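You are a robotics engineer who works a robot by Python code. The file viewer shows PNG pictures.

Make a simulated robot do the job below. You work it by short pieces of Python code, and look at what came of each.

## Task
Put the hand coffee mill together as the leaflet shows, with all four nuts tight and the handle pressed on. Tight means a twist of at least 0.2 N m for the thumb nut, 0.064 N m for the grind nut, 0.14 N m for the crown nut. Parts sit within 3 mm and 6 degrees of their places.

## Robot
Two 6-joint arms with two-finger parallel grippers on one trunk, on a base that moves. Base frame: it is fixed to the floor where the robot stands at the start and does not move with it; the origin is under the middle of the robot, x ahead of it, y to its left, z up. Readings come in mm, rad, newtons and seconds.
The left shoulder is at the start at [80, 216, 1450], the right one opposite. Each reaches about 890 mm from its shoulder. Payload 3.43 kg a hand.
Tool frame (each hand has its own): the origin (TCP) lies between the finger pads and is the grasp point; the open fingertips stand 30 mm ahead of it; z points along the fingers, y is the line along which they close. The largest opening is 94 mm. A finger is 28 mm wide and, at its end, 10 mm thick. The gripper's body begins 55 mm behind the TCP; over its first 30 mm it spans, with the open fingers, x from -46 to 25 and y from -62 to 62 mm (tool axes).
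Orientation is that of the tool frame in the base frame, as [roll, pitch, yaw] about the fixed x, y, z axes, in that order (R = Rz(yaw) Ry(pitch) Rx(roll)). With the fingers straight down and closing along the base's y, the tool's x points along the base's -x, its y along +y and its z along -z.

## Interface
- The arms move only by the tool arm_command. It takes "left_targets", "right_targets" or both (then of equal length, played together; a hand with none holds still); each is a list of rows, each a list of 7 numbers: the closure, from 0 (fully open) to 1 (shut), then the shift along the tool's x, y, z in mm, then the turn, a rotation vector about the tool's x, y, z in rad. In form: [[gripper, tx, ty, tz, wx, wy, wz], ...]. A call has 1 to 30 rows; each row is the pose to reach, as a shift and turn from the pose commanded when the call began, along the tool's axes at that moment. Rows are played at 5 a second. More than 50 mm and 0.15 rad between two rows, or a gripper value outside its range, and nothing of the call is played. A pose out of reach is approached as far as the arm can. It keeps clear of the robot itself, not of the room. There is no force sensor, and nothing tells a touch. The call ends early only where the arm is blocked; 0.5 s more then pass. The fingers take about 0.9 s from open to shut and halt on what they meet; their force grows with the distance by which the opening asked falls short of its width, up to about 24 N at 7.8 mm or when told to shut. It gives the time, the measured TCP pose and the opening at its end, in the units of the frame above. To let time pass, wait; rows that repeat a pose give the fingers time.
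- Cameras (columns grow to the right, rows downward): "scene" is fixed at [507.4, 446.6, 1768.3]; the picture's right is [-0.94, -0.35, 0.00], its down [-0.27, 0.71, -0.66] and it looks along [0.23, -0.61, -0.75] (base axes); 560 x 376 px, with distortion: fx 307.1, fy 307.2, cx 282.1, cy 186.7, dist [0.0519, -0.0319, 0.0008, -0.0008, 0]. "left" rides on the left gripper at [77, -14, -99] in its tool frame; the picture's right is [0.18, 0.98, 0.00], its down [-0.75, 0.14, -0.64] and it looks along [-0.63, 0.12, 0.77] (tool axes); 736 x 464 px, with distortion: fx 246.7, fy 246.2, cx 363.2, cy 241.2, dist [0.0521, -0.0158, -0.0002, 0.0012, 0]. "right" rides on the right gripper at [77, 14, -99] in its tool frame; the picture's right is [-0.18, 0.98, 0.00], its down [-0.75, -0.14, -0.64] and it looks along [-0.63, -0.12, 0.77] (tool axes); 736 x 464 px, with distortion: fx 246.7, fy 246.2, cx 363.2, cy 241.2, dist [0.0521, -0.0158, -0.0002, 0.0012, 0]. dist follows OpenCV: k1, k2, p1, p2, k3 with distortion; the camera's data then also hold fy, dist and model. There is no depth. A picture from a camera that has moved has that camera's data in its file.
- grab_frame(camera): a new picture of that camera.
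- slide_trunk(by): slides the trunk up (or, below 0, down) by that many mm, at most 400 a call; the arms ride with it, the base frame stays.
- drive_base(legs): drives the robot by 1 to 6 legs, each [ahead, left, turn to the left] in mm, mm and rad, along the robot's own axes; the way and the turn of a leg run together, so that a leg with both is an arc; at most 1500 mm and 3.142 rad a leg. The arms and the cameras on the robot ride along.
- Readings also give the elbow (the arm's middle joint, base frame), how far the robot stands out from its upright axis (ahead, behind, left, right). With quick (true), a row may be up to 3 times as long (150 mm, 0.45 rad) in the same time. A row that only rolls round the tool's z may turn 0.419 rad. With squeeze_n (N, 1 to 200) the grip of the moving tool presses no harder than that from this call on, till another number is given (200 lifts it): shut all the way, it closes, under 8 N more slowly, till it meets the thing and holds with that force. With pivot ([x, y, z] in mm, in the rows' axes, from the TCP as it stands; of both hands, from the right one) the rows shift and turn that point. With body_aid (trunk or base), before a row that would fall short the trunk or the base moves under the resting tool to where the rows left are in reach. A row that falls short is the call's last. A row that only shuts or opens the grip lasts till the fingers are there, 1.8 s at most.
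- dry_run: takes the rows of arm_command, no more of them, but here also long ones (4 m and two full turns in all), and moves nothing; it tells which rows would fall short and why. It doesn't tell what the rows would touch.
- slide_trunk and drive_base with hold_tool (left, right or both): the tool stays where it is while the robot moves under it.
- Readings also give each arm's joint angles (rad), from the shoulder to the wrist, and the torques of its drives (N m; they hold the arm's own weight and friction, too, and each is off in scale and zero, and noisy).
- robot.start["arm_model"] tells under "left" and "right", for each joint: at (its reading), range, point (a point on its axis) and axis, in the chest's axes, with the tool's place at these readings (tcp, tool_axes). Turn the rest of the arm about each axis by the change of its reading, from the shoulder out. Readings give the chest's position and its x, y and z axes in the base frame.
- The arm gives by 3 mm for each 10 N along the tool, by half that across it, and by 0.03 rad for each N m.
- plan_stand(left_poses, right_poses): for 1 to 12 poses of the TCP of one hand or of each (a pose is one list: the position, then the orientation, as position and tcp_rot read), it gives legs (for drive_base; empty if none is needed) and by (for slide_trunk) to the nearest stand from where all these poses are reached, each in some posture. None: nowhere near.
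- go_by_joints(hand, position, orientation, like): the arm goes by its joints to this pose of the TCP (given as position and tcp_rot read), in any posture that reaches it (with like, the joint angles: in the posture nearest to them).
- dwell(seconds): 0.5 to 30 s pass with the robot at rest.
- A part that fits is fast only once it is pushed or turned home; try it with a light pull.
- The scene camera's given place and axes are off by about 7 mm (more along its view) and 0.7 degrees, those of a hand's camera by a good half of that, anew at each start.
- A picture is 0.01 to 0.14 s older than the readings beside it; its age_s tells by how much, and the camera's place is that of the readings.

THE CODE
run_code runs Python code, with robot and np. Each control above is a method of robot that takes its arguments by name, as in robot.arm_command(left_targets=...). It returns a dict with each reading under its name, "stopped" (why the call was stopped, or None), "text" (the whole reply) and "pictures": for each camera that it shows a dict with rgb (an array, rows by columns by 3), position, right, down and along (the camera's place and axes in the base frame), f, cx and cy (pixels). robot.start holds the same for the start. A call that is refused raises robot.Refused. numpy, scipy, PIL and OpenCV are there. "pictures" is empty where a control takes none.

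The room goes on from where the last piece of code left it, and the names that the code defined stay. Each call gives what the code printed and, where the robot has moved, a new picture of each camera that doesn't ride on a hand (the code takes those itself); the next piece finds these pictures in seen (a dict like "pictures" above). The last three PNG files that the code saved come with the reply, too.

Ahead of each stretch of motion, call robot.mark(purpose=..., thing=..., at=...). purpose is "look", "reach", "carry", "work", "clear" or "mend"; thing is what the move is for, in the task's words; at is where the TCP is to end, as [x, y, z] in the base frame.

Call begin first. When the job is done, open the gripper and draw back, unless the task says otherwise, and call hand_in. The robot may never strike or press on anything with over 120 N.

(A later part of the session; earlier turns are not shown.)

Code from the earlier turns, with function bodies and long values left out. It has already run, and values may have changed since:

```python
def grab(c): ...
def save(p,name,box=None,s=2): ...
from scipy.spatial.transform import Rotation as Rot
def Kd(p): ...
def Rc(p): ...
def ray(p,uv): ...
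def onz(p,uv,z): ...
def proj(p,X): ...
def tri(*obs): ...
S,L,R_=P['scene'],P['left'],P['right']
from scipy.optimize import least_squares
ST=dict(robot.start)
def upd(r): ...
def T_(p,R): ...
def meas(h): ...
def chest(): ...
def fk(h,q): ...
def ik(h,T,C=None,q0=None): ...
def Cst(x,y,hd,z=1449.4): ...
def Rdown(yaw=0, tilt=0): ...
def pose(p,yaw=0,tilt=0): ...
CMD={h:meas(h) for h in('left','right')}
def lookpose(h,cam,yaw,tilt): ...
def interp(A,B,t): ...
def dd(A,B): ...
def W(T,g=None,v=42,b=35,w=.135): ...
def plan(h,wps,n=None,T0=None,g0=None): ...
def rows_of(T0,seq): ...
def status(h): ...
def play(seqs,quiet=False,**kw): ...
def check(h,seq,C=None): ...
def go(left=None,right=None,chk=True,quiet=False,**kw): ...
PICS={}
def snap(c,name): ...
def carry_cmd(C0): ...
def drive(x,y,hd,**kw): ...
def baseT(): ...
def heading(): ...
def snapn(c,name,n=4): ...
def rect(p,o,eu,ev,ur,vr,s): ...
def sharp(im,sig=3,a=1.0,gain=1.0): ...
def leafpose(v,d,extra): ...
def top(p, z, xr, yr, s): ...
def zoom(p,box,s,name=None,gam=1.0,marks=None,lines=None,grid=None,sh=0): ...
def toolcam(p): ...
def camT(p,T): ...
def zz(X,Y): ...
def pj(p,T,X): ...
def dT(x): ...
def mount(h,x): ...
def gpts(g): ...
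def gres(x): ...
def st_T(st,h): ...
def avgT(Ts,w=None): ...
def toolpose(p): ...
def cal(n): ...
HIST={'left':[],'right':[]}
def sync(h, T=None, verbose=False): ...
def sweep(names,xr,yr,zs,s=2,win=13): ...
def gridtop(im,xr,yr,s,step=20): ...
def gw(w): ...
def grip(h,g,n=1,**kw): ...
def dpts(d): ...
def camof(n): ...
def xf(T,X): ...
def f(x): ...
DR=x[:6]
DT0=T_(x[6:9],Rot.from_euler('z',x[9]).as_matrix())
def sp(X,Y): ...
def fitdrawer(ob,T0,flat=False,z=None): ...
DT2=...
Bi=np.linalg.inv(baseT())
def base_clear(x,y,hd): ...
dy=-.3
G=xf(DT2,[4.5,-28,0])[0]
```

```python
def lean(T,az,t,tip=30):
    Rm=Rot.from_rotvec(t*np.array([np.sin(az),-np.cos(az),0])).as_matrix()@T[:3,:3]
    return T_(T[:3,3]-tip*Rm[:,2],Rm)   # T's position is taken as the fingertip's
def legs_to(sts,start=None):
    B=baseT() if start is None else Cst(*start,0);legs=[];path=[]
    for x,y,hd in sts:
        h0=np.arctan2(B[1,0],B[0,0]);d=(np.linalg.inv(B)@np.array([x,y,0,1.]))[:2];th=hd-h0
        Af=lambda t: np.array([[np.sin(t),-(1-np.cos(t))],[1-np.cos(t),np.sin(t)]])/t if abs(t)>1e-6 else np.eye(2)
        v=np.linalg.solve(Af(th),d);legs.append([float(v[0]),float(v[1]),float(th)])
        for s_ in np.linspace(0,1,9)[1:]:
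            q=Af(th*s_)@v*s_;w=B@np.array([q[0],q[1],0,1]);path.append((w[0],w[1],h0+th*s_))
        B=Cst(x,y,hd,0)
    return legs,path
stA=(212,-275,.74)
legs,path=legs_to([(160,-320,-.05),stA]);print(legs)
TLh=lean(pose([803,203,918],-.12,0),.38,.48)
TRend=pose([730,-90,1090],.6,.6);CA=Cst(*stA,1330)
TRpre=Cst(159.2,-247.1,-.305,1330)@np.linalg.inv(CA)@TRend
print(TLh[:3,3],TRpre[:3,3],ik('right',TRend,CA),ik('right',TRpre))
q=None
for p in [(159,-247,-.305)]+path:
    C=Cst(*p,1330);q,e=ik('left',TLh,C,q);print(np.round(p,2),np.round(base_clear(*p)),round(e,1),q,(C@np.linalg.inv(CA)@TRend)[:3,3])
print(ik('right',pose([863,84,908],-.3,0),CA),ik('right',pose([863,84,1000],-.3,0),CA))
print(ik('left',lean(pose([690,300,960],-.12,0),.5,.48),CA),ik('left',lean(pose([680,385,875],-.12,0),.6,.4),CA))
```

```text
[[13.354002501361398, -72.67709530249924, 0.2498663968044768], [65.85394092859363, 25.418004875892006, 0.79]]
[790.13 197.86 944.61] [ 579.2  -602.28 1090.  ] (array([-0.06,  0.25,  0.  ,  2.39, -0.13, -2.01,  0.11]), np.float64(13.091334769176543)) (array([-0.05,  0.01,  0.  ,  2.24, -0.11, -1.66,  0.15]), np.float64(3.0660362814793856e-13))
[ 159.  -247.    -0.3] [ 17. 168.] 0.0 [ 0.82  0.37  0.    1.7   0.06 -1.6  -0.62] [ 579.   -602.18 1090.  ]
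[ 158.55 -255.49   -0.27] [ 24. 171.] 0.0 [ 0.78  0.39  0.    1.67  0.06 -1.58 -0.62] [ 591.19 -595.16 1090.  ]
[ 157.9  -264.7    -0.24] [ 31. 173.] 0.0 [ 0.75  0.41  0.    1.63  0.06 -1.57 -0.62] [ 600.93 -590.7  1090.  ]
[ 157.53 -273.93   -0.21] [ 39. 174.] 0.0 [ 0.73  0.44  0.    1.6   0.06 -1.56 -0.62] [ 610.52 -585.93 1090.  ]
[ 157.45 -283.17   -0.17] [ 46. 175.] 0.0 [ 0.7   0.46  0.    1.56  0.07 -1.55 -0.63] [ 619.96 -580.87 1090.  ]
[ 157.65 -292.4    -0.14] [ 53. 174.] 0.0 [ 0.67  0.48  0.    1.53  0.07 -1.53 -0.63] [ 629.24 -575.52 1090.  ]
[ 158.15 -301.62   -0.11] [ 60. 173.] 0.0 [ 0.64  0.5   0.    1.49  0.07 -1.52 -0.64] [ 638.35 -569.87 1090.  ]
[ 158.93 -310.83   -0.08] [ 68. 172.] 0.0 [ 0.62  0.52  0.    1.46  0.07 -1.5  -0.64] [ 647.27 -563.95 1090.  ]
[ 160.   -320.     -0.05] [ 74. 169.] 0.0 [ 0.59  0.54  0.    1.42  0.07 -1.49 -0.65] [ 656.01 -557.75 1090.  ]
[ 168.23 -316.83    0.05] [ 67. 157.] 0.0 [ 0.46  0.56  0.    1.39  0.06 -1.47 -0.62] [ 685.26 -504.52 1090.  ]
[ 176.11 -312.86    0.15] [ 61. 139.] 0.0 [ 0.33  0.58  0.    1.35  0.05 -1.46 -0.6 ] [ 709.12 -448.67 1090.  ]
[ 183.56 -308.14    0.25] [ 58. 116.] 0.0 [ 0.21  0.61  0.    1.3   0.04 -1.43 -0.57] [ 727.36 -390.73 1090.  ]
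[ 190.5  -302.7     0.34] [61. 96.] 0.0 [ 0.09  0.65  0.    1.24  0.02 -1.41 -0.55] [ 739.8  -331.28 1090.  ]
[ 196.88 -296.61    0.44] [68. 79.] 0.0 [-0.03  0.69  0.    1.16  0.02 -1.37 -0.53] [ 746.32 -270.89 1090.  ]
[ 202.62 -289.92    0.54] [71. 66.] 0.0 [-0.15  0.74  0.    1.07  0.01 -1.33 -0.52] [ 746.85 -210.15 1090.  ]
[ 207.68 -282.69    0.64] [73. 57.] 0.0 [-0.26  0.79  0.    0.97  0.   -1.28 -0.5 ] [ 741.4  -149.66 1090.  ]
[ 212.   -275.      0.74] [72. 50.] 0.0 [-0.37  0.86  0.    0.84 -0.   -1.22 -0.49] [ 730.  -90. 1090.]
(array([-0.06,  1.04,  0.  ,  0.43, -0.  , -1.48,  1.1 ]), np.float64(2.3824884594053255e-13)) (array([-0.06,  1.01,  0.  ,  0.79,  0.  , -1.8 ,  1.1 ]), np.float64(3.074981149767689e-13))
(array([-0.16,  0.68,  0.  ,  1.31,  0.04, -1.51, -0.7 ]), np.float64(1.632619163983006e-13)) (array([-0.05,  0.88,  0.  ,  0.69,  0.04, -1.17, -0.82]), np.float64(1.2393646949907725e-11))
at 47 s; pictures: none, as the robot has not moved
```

```python
def trunk(by,hold=None):
    C0=chest();keep={h:CMD[h].copy() for h in CMD}
    r=upd(robot.slide_trunk(by=float(by),**({'hold_tool':hold} if hold else {})))
    for h in CMD:
        CMD[h]=meas(h);HIST[h]=[];sync(h)
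    print('trunk',r['stopped'],ST['chest position'],ST['trunk travel left (down, up)'],[ (h,CMD[h][:3,3]-keep[h][:3,3]) for h in CMD]);return r
def drive(sts,hold=None):
    legs,_=legs_to(sts);keep={h:CMD[h].copy() for h in CMD}
    r=upd(robot.drive_base(legs=legs,**({'hold_tool':hold} if hold else {})))
    for h in CMD:
        CMD[h]=meas(h);HIST[h]=[];sync(h)
    print('drive',r['stopped'],ST['chest position'],heading(),[ (h,CMD[h][:3,3]) for h in CMD]);return r
TLh=lean(pose([810,203,920],-.12,0),.38,.48)
TRend=pose([755,-90,1062],.6,.66)
TRpre=Cst(159.2,-247.1,-.305,1330)@np.linalg.inv(CA)@TRend
print(ik('right',TRend,CA))
robot.mark(purpose='mend',thing='cloth snagged on the drawer',at=[863,84,908])
go(left=[W(lean(pose([812,180,950],-.12,0),.38,.2),v=12),W(TLh,v=12,w=.08)],right=[TRpre])
trunk(-119,'both')
a=snap('left','l13');s=snapn('scene','s7')
zoom(a,(0,0,736,464),2,'a.png',.8);zoom(s,(140,150,340,350),6,'b.png')
```

```text
(array([-0.01,  0.21,  0.  ,  2.33, -0.1 , -1.88,  0.09]), np.float64(2.0848674855057383e-13))
t 49.7 left p=[797.7 197.3 948. ] dp=[ 0.57 -0.56  1.39] dr=[6.3  4.24 3.85] w=8.3 q=[ 0.8   0.32  0.    1.4   0.05 -1.25 -0.62] chest z 1449.4
t 49.7 right p=[ 594.1 -624.4 1061.6] dp=[ 2.36 -0.5  -0.4 ] dr=[ 2.56 -1.22  5.61] w=93.8 q=[-0.   -0.01  0.    2.14 -0.08 -1.48  0.12] chest z 1449.4
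trunk None [157.7, -249.0, 1330.5] [-662.0, 178.0] [('left', array([ 0.57, -0.76,  1.59])), ('right', array([ 1.06, -0.2 , -0.1 ]))]
at 52 s; pictures: scene, a.png, b.png
```

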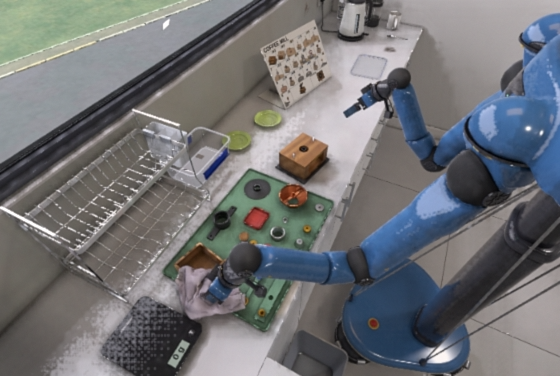

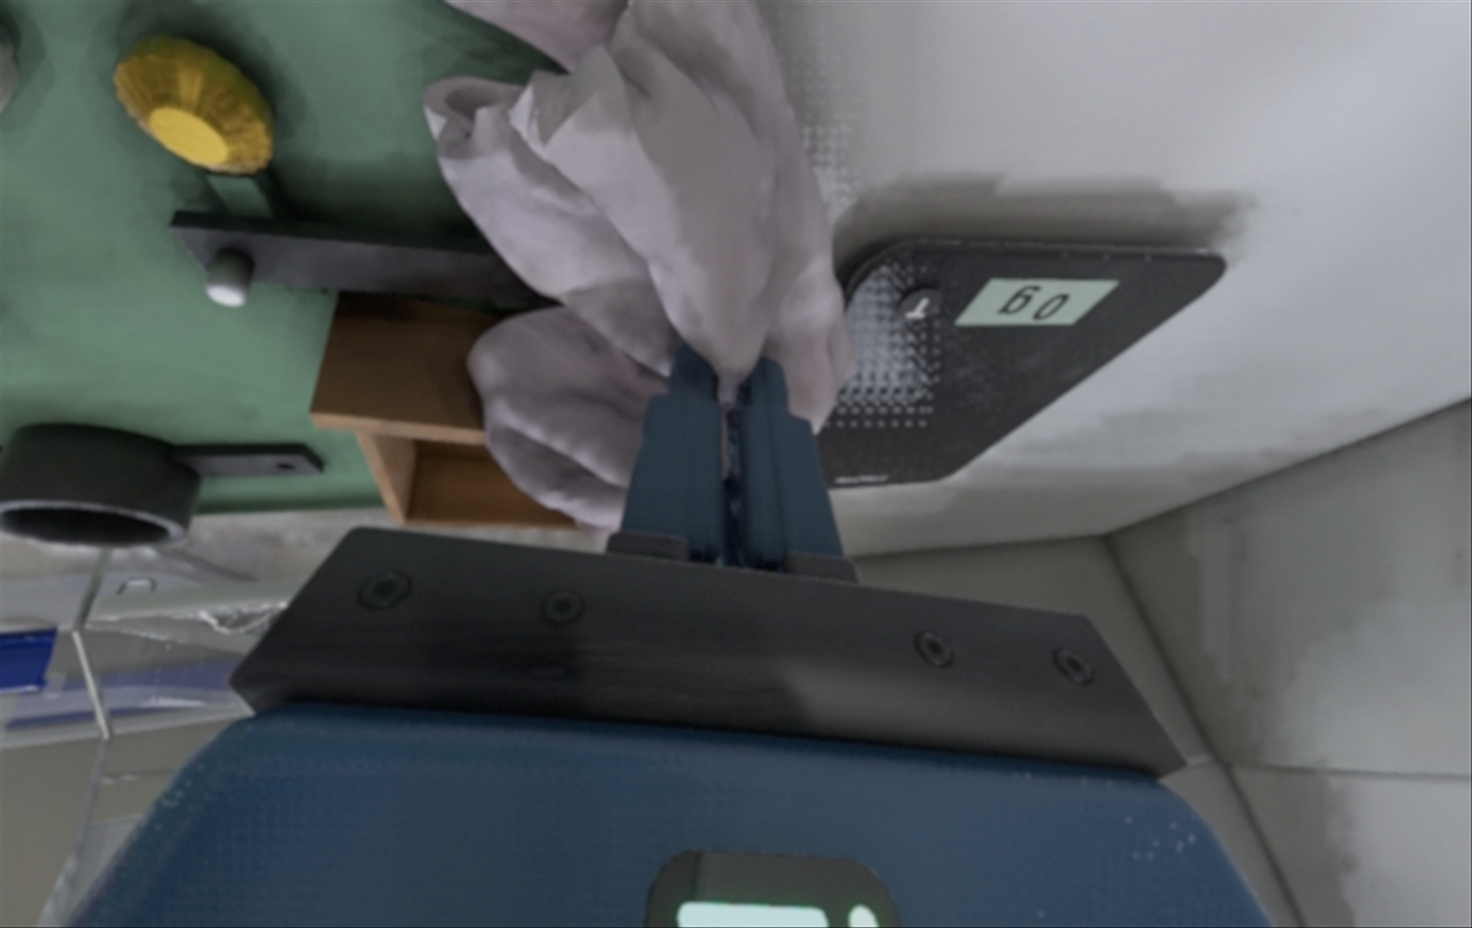

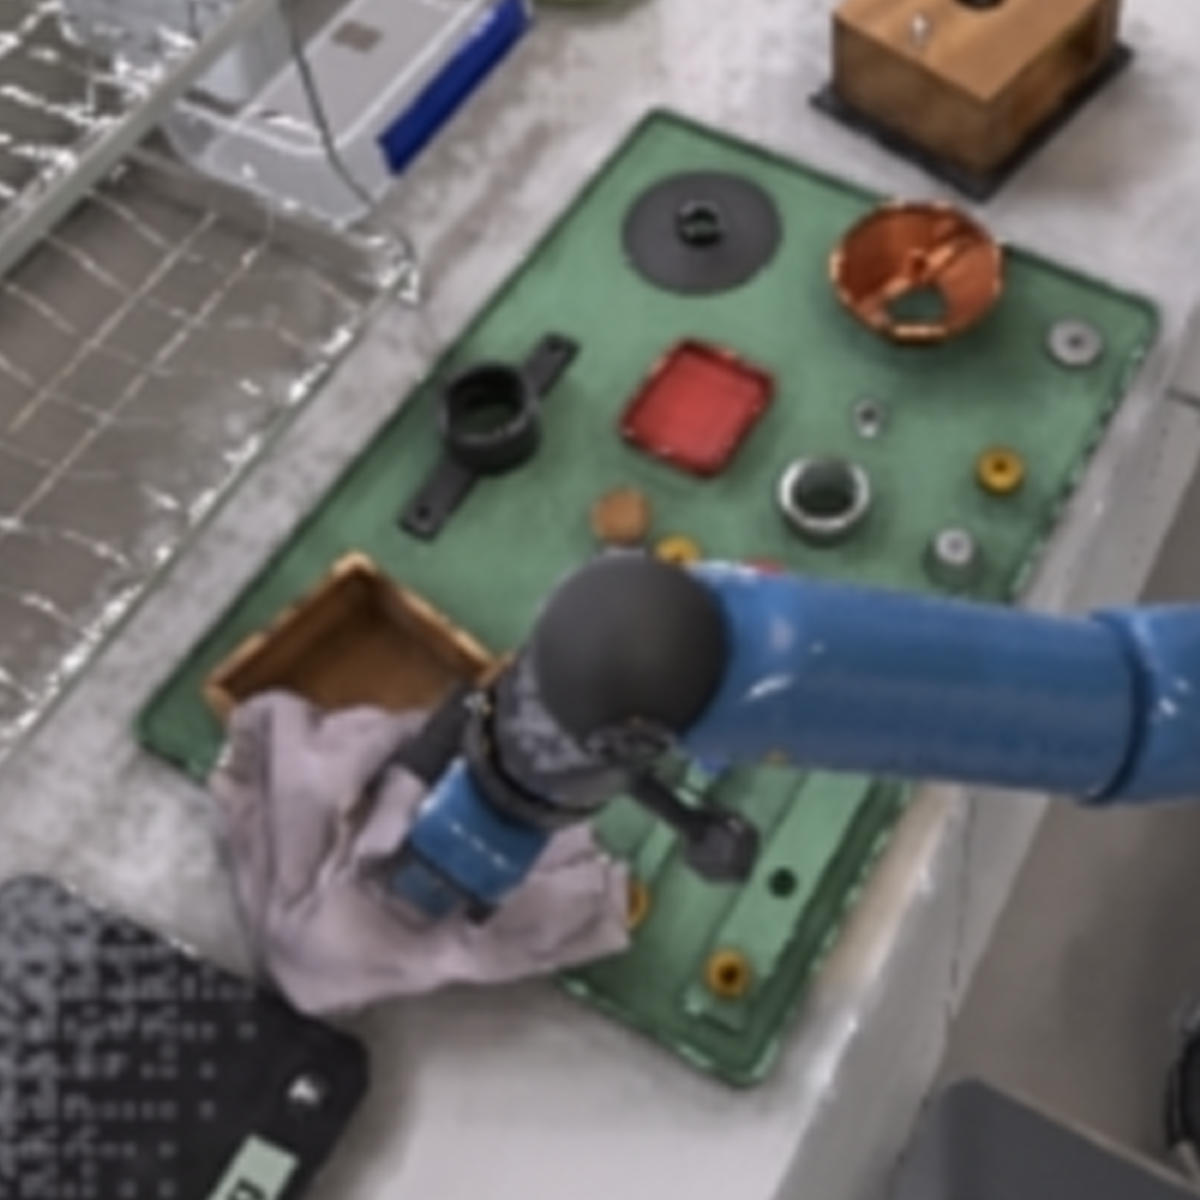

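```python
drive([(160,-320,-.05),stA],'left')
for h in CMD: print(status(h))
a=snapn('left','l14');b=snapn('right','r12')
zoom(a,(0,0,736,464),2,'a.png',.8);zoom(b,(0,0,736,464),2,'b.png',.8)
```

```text
drive None [213.3, -273.4, 1330.1] 0.7249730872513593 [('left', array([805.9, 185.8, 946.8])), ('right', array([ 760.5,  -97.7, 1062.1]))]
left p=[805.9 185.8 946.8] dp=[0. 0. 0.] dr=[0. 0. 0.] w=8.3 q=[-0.38  0.89  0.    0.79 -0.02 -1.2  -0.47]
right p=[ 760.5  -97.7 1062.1] dp=[0. 0. 0.] dr=[0. 0. 0.] w=93.8 q=[-0.    0.21  0.    2.33 -0.09 -1.88  0.09]
at 61 s; pictures: scene, a.png, b.png
```

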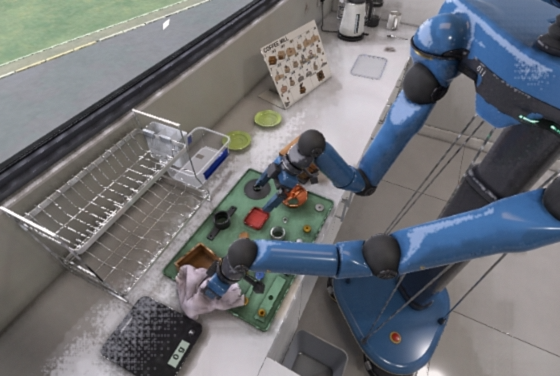

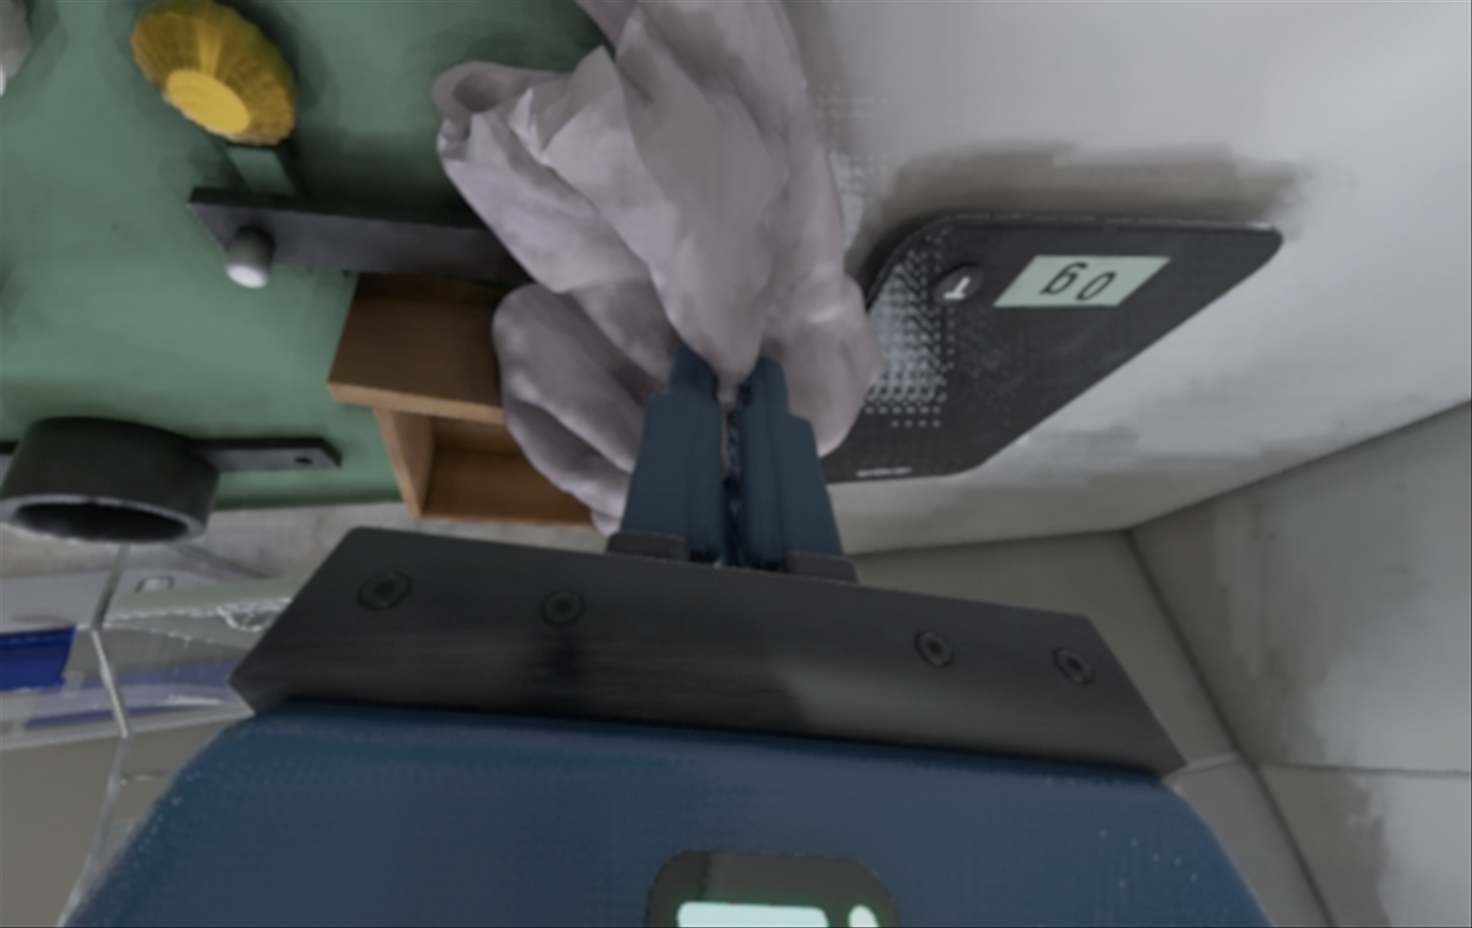

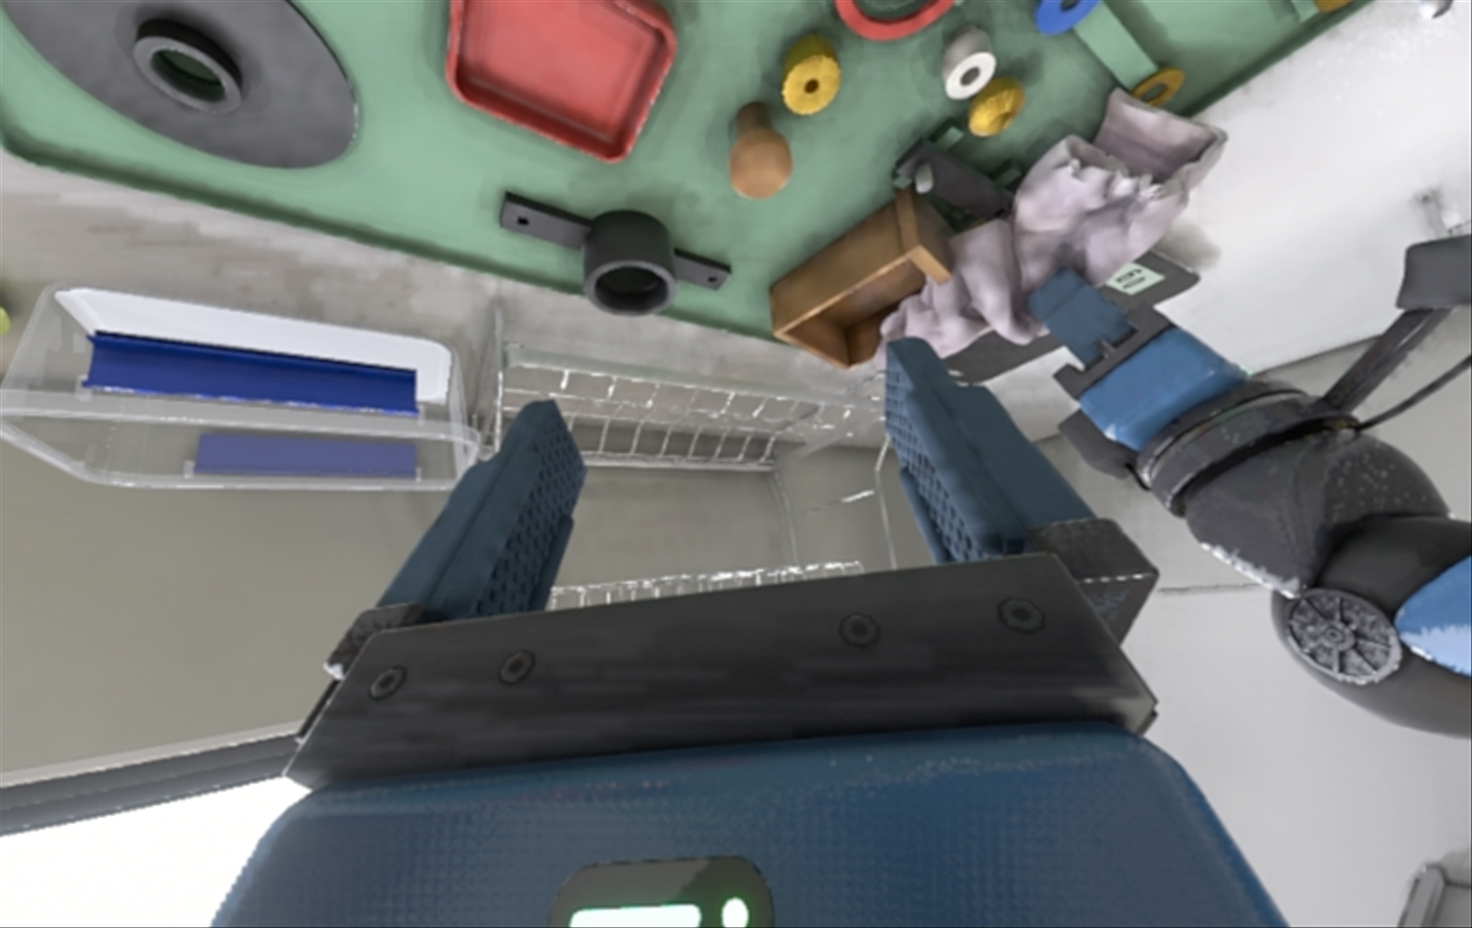

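```python
zoom(PICS['r12'],(375,40,560,195),8,'a.png',.7,grid=10,sh=.7)
zoom(PICS['l14'],(150,115,340,280),7,'b.png',.65,grid=10,sh=.5)
```

```text
at 61 s; pictures: a.png, b.png
```

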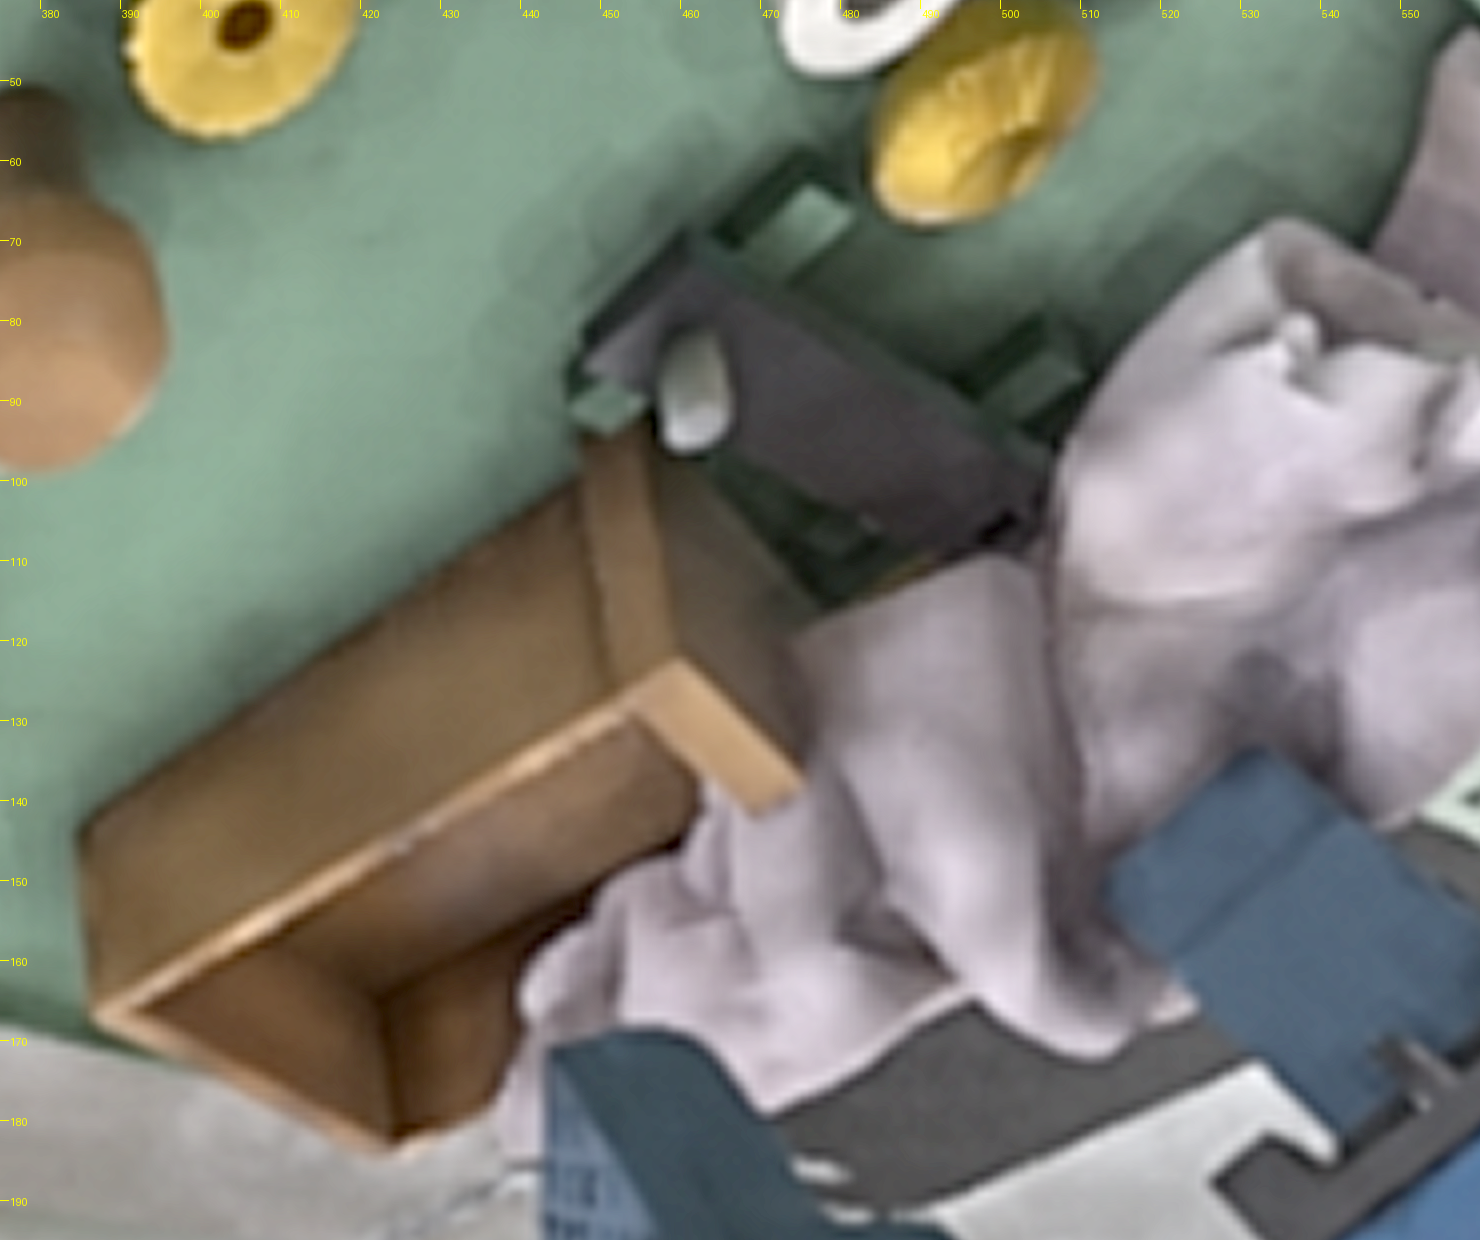

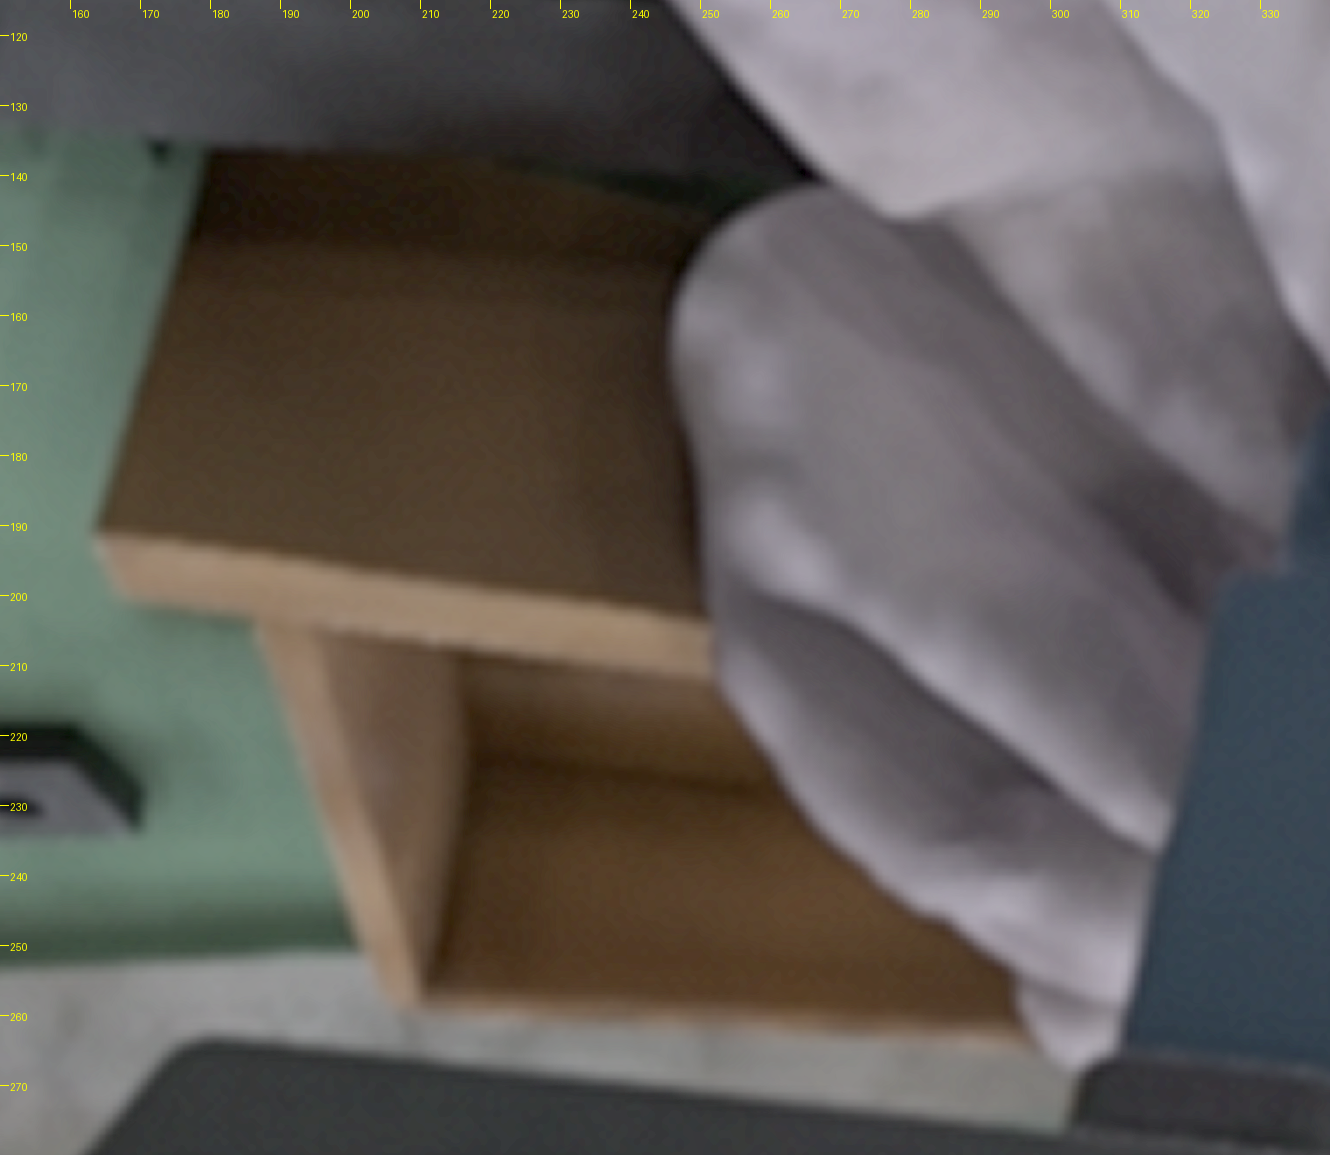

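```python
DT3=fitdrawer({'r12':dict(A=(460,122.2),C=(454,126.5),D=(386,167.5),F=(384.5,144),E=(424,185)),'l14':dict(A=(163.5,191),C=(168.5,200.5),D=(205,259))},DT2)
dyaw=np.arctan2(DT3[1,0],DT3[0,0])
G=xf(DT3,[36,-DR[4]/2+2.5,0])[0];G[2]=893;print(G,dyaw)
# clearance between the two grippers
def gripper_pts(T,w):
    P_=[[x,y,z] for x in(-46,-10,25) for y in(-62,-30,0,30,62) for z in(-55,-85)]+[[x,y,z] for x in(-46,0,46) for y in(-46,0,46) for z in(-120,-160,-205)]
    P_+=[[x,s_*(w/2+d),z] for x in(-14,14) for s_ in(-1,1) for d,z in((10,30),(20,0),(22,-45))]+[[x,y,z] for x in(65,105) for y in(-30,30) for z in(-85,-130)]
    return xf(T,P_)
def gclear(TL,TR,wl=10,wr=10):
    A=gripper_pts(TL,wl);B=gripper_pts(TR,wr);return np.min(np.linalg.norm(A[:,None]-B[None],axis=2))
TG=pose(G,dyaw,0)
print(gclear(CMD['left'],TG),gclear(CMD['left'],pose(G+[0,0,60],dyaw,0)),ik('right',TG),ik('right',pose(G+[0,0,60],dyaw,0)))
TL1=lean(pose([812,232,925],-.12,0),.38,.6);print(gclear(TL1,TG),ik('left',TL1))
print(robot.dry_run(right_targets=rows_of(CMD['right'],plan('right',[pose(G+[-20,-30,100],dyaw,.1),TG])))['text'])
```

```text
[846.23 138.73 856.18] [  4.27   0.32 -18.75] [-0.08 -0.41 -1.24 -0.42  1.86 -0.62  0.99 -2.72 -1.38  0.35  0.58  0.45 -0.57 -0.34  0.45  2.35]
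[865.66  84.04 893.  ] -0.3272794931853876
6.884694392486145 6.910522079024772 (array([-0.08,  1.12,  0.  ,  0.22, -0.  , -1.34,  1.13]), np.float64(3.358851893229987)) (array([-0.08,  1.02,  0.  ,  0.62, -0.  , -1.64,  1.13]), np.float64(1.7345709113561547e-12))
8.855398468026497 (array([-0.32,  0.82,  0.  ,  0.9 ,  0.02, -1.12, -0.53]), np.float64(1.16378856571046e-13))
right hand would fall short: row 12 (row 12: the arm is stretched; short by 6.0 mm and 0.0 rad; the last pose is in reach with the trunk moved by -50.0 mm; with body_aid the robot looks for a place from which the rows are in reach)
at 61 s; pictures: scene
```

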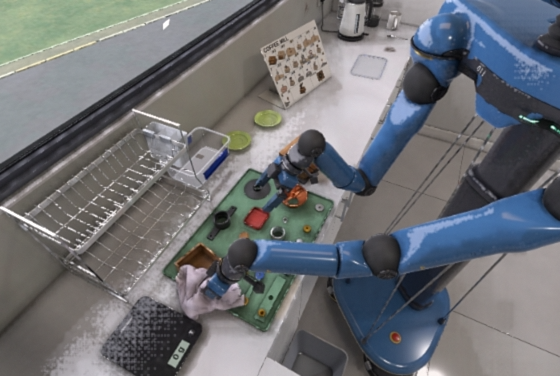

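```python
G[2]=897
TG=pose(G,dyaw+np.pi,0);TGa=pose(G+[0,0,50],dyaw+np.pi,0)
TL1=lean(pose([812,226,922],-.12,0),.38,.58)
CA2=chest();CA2[2,3]-=40
qq=np.array([0,.8,0,.8,0,-1.6,-2.])
print(gclear(TL1,TG),gclear(TL1,TGa,wr=26),ik('right',TG,CA2,qq),ik('right',TGa,CA2,qq),ik('left',TL1,CA2))
trunk(-40,'left')
wr=[W(pose([830,-20,1010],1.7,0.12),gw(50),b=60),W(TGa,gw(28))]
sq=plan('right',wr);print(len(sq),check('right',sq),[round(gclear(TL1,T,wr=50)) for T,g in sq])
```

```text
34.235532169922564 29.9125875961974 (array([-0.08,  1.03,  0.  ,  0.55, -0.  , -1.58, -2.01]), np.float64(2.1248021332033274e-13)) (array([-0.08,  1.02,  0.  ,  0.72, -0.  , -1.75, -2.01]), np.float64(1.572262824007886e-12)) (array([-0.33,  0.84,  0.  ,  0.99,  0.01, -1.24, -0.52]), np.float64(2.8246609942097325e-13))
trunk None [215.0, -274.1, 1291.8] [-622.0, 218.0] [('left', array([0.1, 0.2, 0.3])), ('right', array([ -0.5,   0.9, -40.6]))]
19 (np.float64(33.79488794056194), 8, array([-0.08,  1.02,  0.  ,  0.73, -0.  , -1.75, -2.01])) [170, 163, 157, 152, 147, 143, 138, 134, 130, 124, 112, 101, 90, 77, 66, 54, 43, 34, 30]
at 63 s; pictures: scene
```

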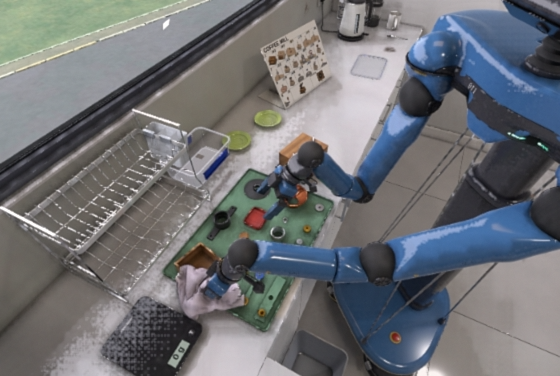

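```python
wr=[W(lean(pose([842,-5,965],1.7,0),.8,.33),gw(50),b=60),W(TGa,gw(28))]
sq=plan('right',wr);print(len(sq),check('right',sq),[round(gclear(TL1,T,wr=50)) for T,g in sq],[round(gripper_pts(T,90*(1-g))[:,2].min()) for T,g in sq])
robot.mark(purpose='mend',thing='drawer, to hold it while the cloth is pulled off',at=list(map(float,G)))
go(left=[W(TL1,v=10)],right=wr)
a=snapn('left','l15');b=snapn('right','r13')
zoom(a,(0,0,736,464),2,'a.png',.8);zoom(b,(0,0,736,464),2,'b.png',.8)
```

```text
18 (np.float64(2.8582442248950293e-10), 3, array([-0.08,  1.02,  0.  ,  0.73, -0.  , -1.75, -2.01])) [169, 161, 155, 150, 144, 139, 136, 130, 120, 109, 98, 87, 75, 65, 53, 43, 33, 30] [986, 980, 975, 970, 965, 961, 958, 954, 951, 947, 944, 940, 936, 932, 928, 923, 919, 917]
t 68.6 left p=[797.9 221.  948.4] dp=[1.17 1.1  1.31] dr=[-5.66  1.87 -2.28] w=8.4 q=[-0.32  0.84  0.    0.98  0.02 -1.25 -0.52] chest z 1291.8
t 68.6 right p=[866.5  84.8 946.7] dp=[ 0.84  0.76 -0.3 ] dr=[-1.82  2.73  2.28] w=32.2 q=[-0.08  1.02  0.    0.72  0.   -1.74 -2.01] chest z 1291.8
at 69 s; pictures: scene, a.png, b.png
```

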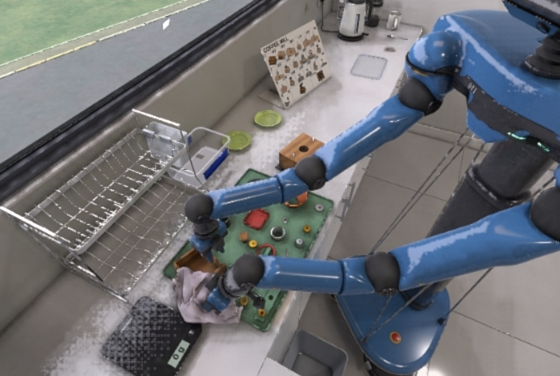

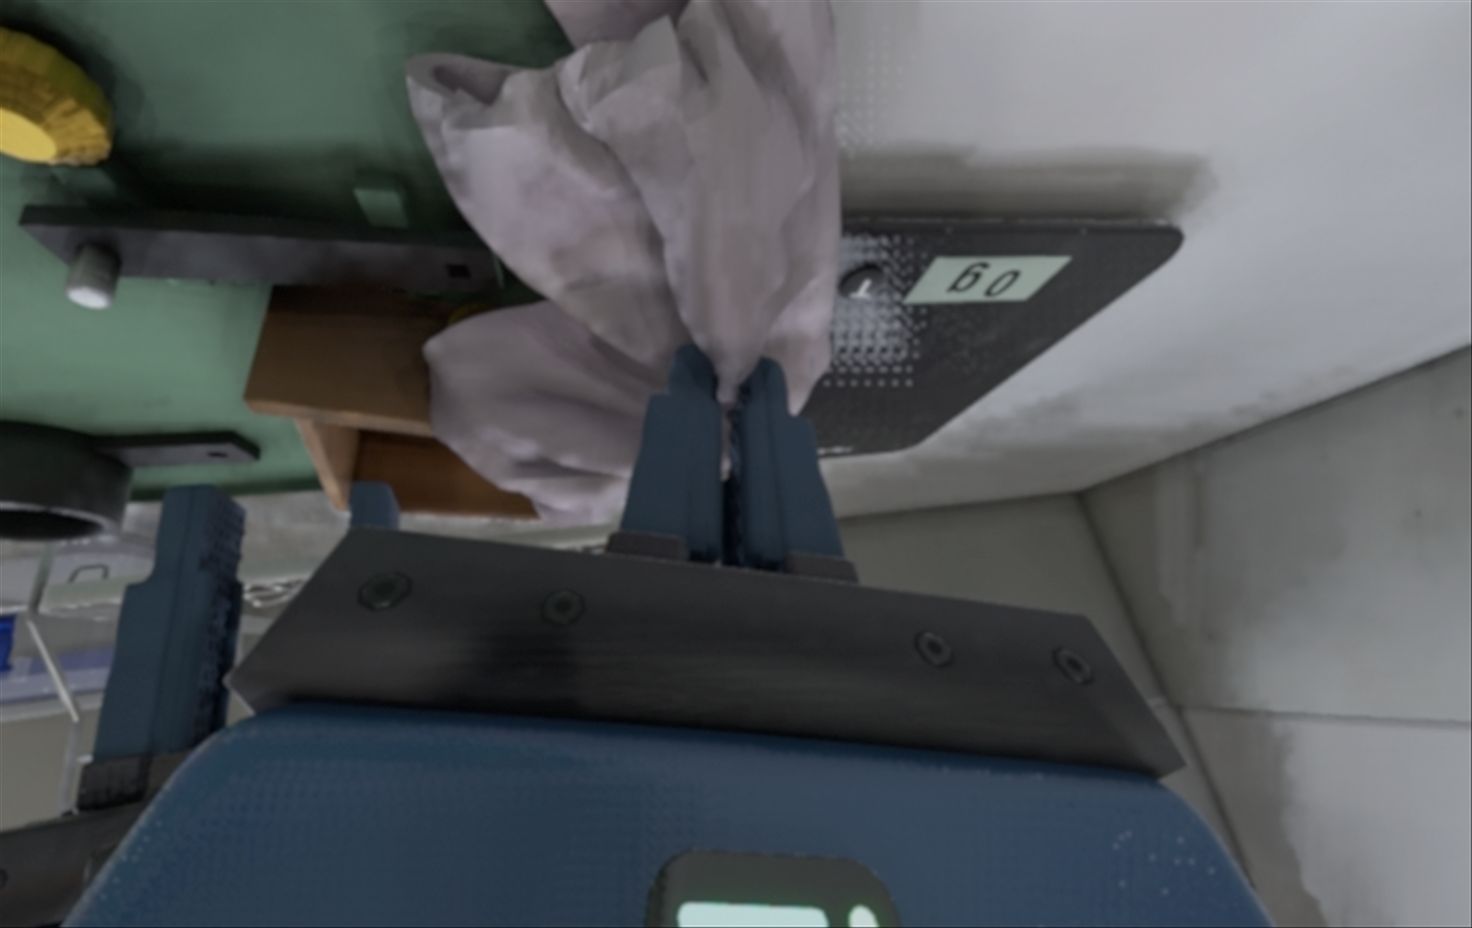

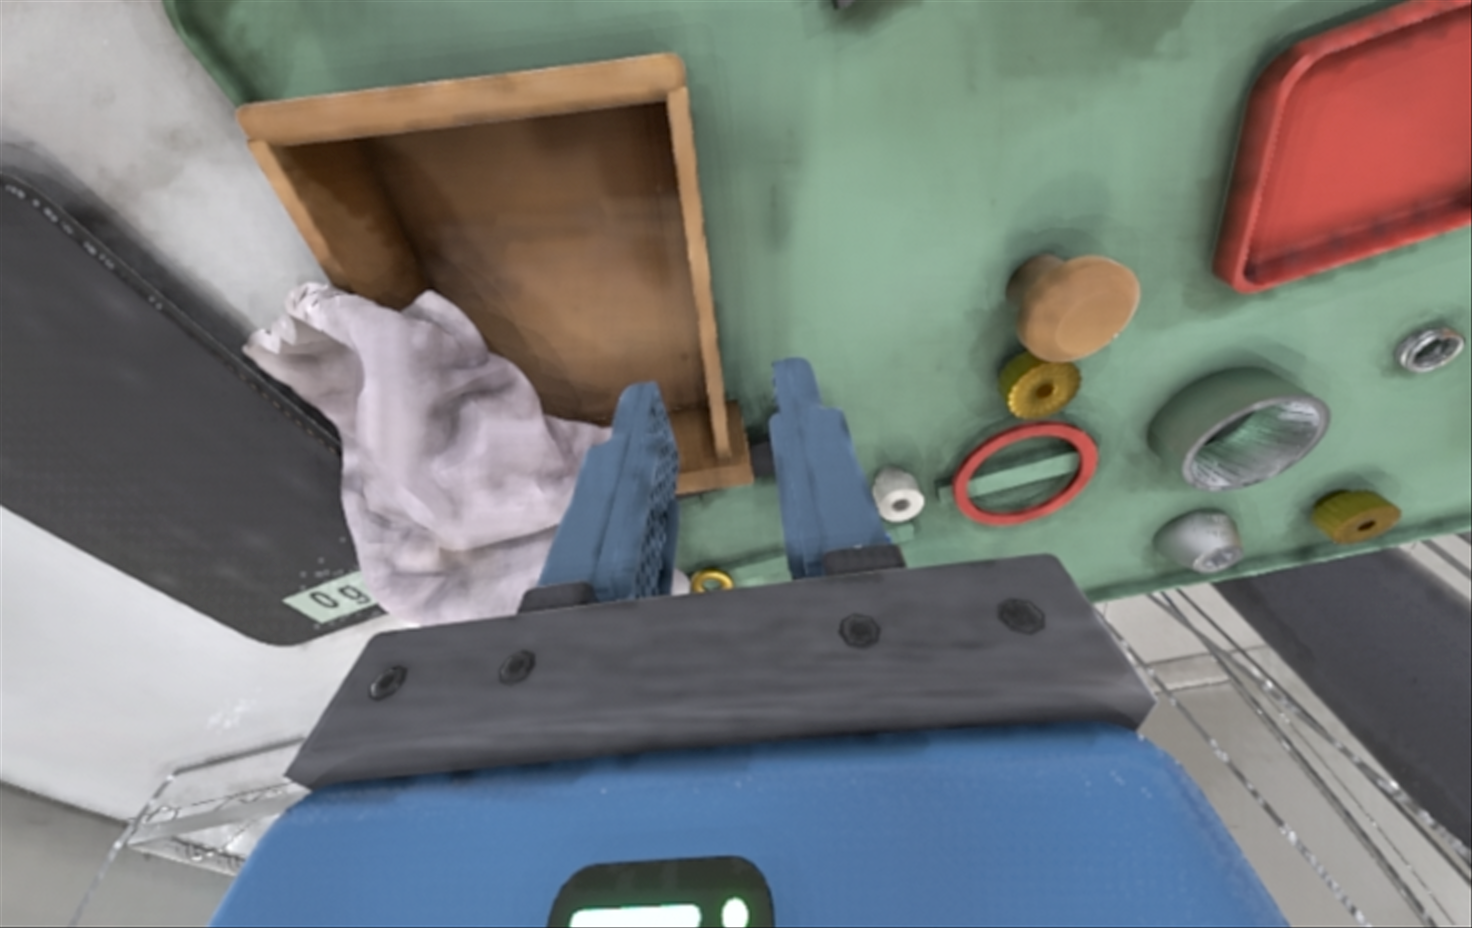

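```python
DT4=fitdrawer({'r13':dict(A=(377,242),C=(375,228),D=(342,25),E=(116,53)),'l15':dict(A=(122.5,199),C=(127,206),D=(168,256))},DT3)
p=cal('r13')
for z in(893,898):
    w1=onz(p,(338,46),z);w2=onz(p,(362,229),z);print(w1,w2,np.arctan2(*(w1-w2)[1::-1]),np.linalg.norm(w1-w2))
Q=dpts(DR)
zoom(p,(100,10,440,270),4,'a.png',.8,marks=proj(p,xf(DT4,list(Q.values()))),grid=20)
print(xf(DT4,[36,-DR[4]/2+2,40]),xf(DT4,Q['H']),xf(DT4,Q['B']))
```

```text
[853.75 150.22 859.52] [  6.95   1.   -23.61] [-1.16 -4.14  0.06  0.24 -0.52  2.26 -0.01 -0.53 -0.34  0.99 -0.7   0.93 -0.49  0.17]
[936.83  58.81 893.  ] [836.93 101.8  893.  ] -0.40635986512109634 108.75096040294069
[936.81  58.38 898.  ] [840.22  99.95 898.  ] -0.40635986512109595 105.14860893536593
[[866.98  89.14 893.01]] [[876.   200.85 866.26]] [[831.49  99.6  852.78]]
at 69 s; pictures: a.png
```

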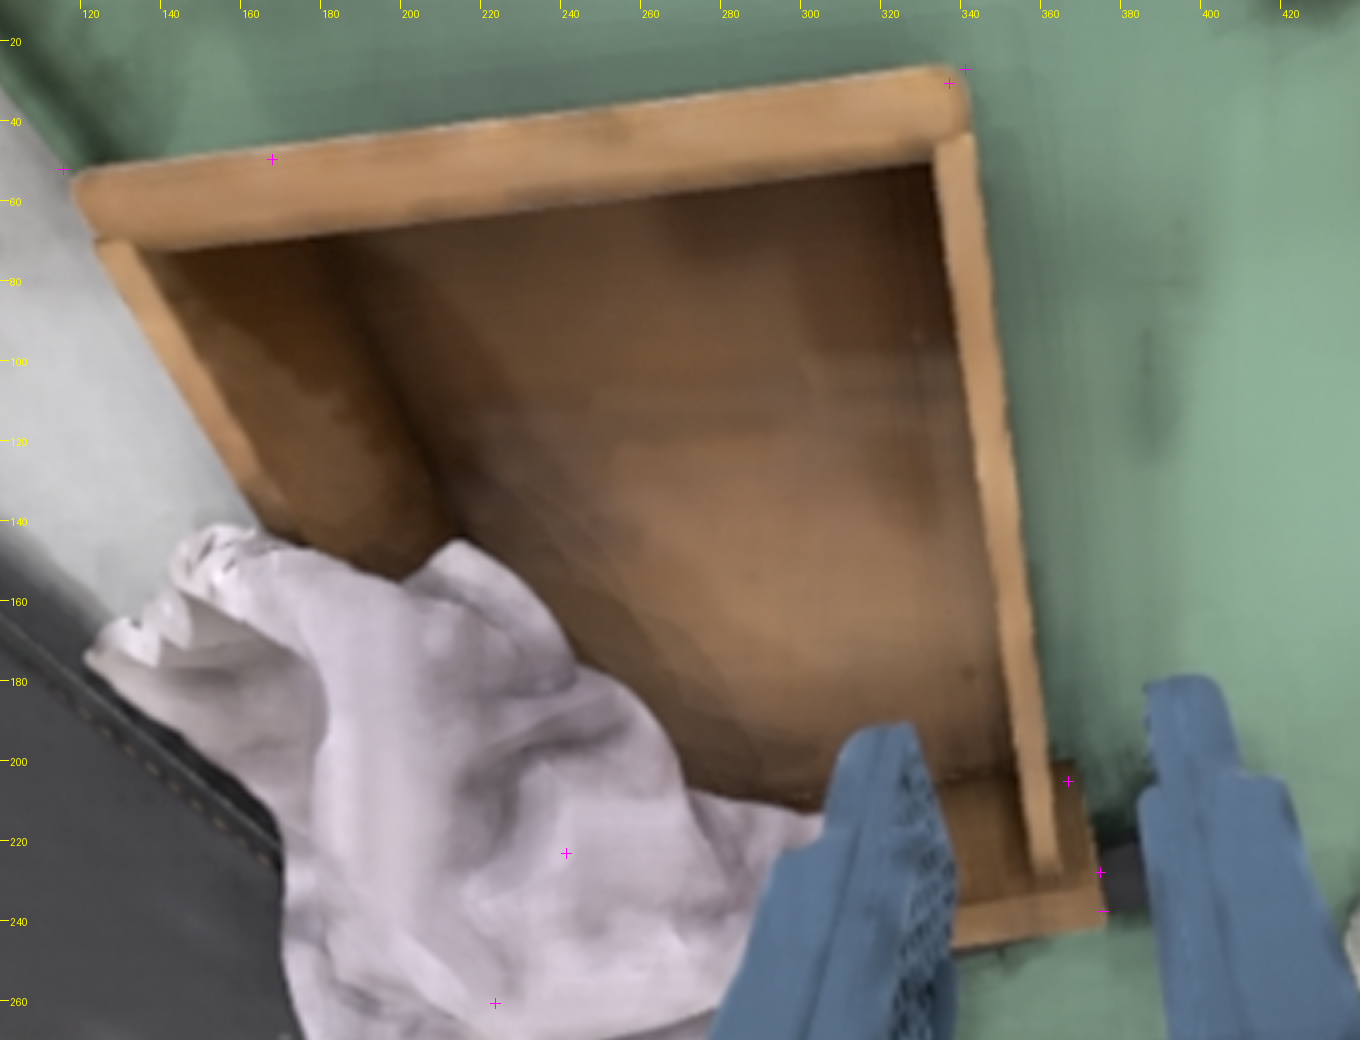

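```python
Rd=Rot.from_euler('xyz',[5,.5,-23.4],degrees=True).as_matrix()
wall=np.array([868.0,88.3,893.5])
TG=T_(wall+Rd@np.array([0,0,1.0]),Rd@Rdown(np.pi,0))
print(gclear(CMD['left'],TG))
go(right=[W(TG@T_([0,0,-32],np.eye(3)),v=15,b=8),W(TG,v=15)])
grip('right',1.0)
a=snapn('left','l16');b=snapn('right','r14')
zoom(a,(0,0,736,464),2,'a.png',.8);zoom(b,(0,0,736,464),2,'b.png',.8)
print(ST['left_joint torques'],ST['right_joint torques'])
```

```text
37.18874543756261
t 70.3 right p=[867.9  88.  893.1] dp=[-0.07 -0.22 -1.4 ] dr=[-1.69  5.38  6.45] w=27.9 q=[-0.07  0.95  0.    0.69  0.04 -1.57 -1.94] chest z 1291.8
t 71.2 right p=[867.6  87.8 893.1] dp=[-0.37 -0.42 -1.4 ] dr=[-1.15  4.07 -3.57] w=9.2 q=[-0.07  0.95  0.    0.69  0.04 -1.57 -1.94] chest z 1291.8
[1.92, 20.81, -0.43, 9.31, 0.1, 1.01, -0.1] [-0.37, 25.42, -0.2, 7.07, 0.15, 0.16, -0.04]
at 71 s; pictures: scene, a.png, b.png
```

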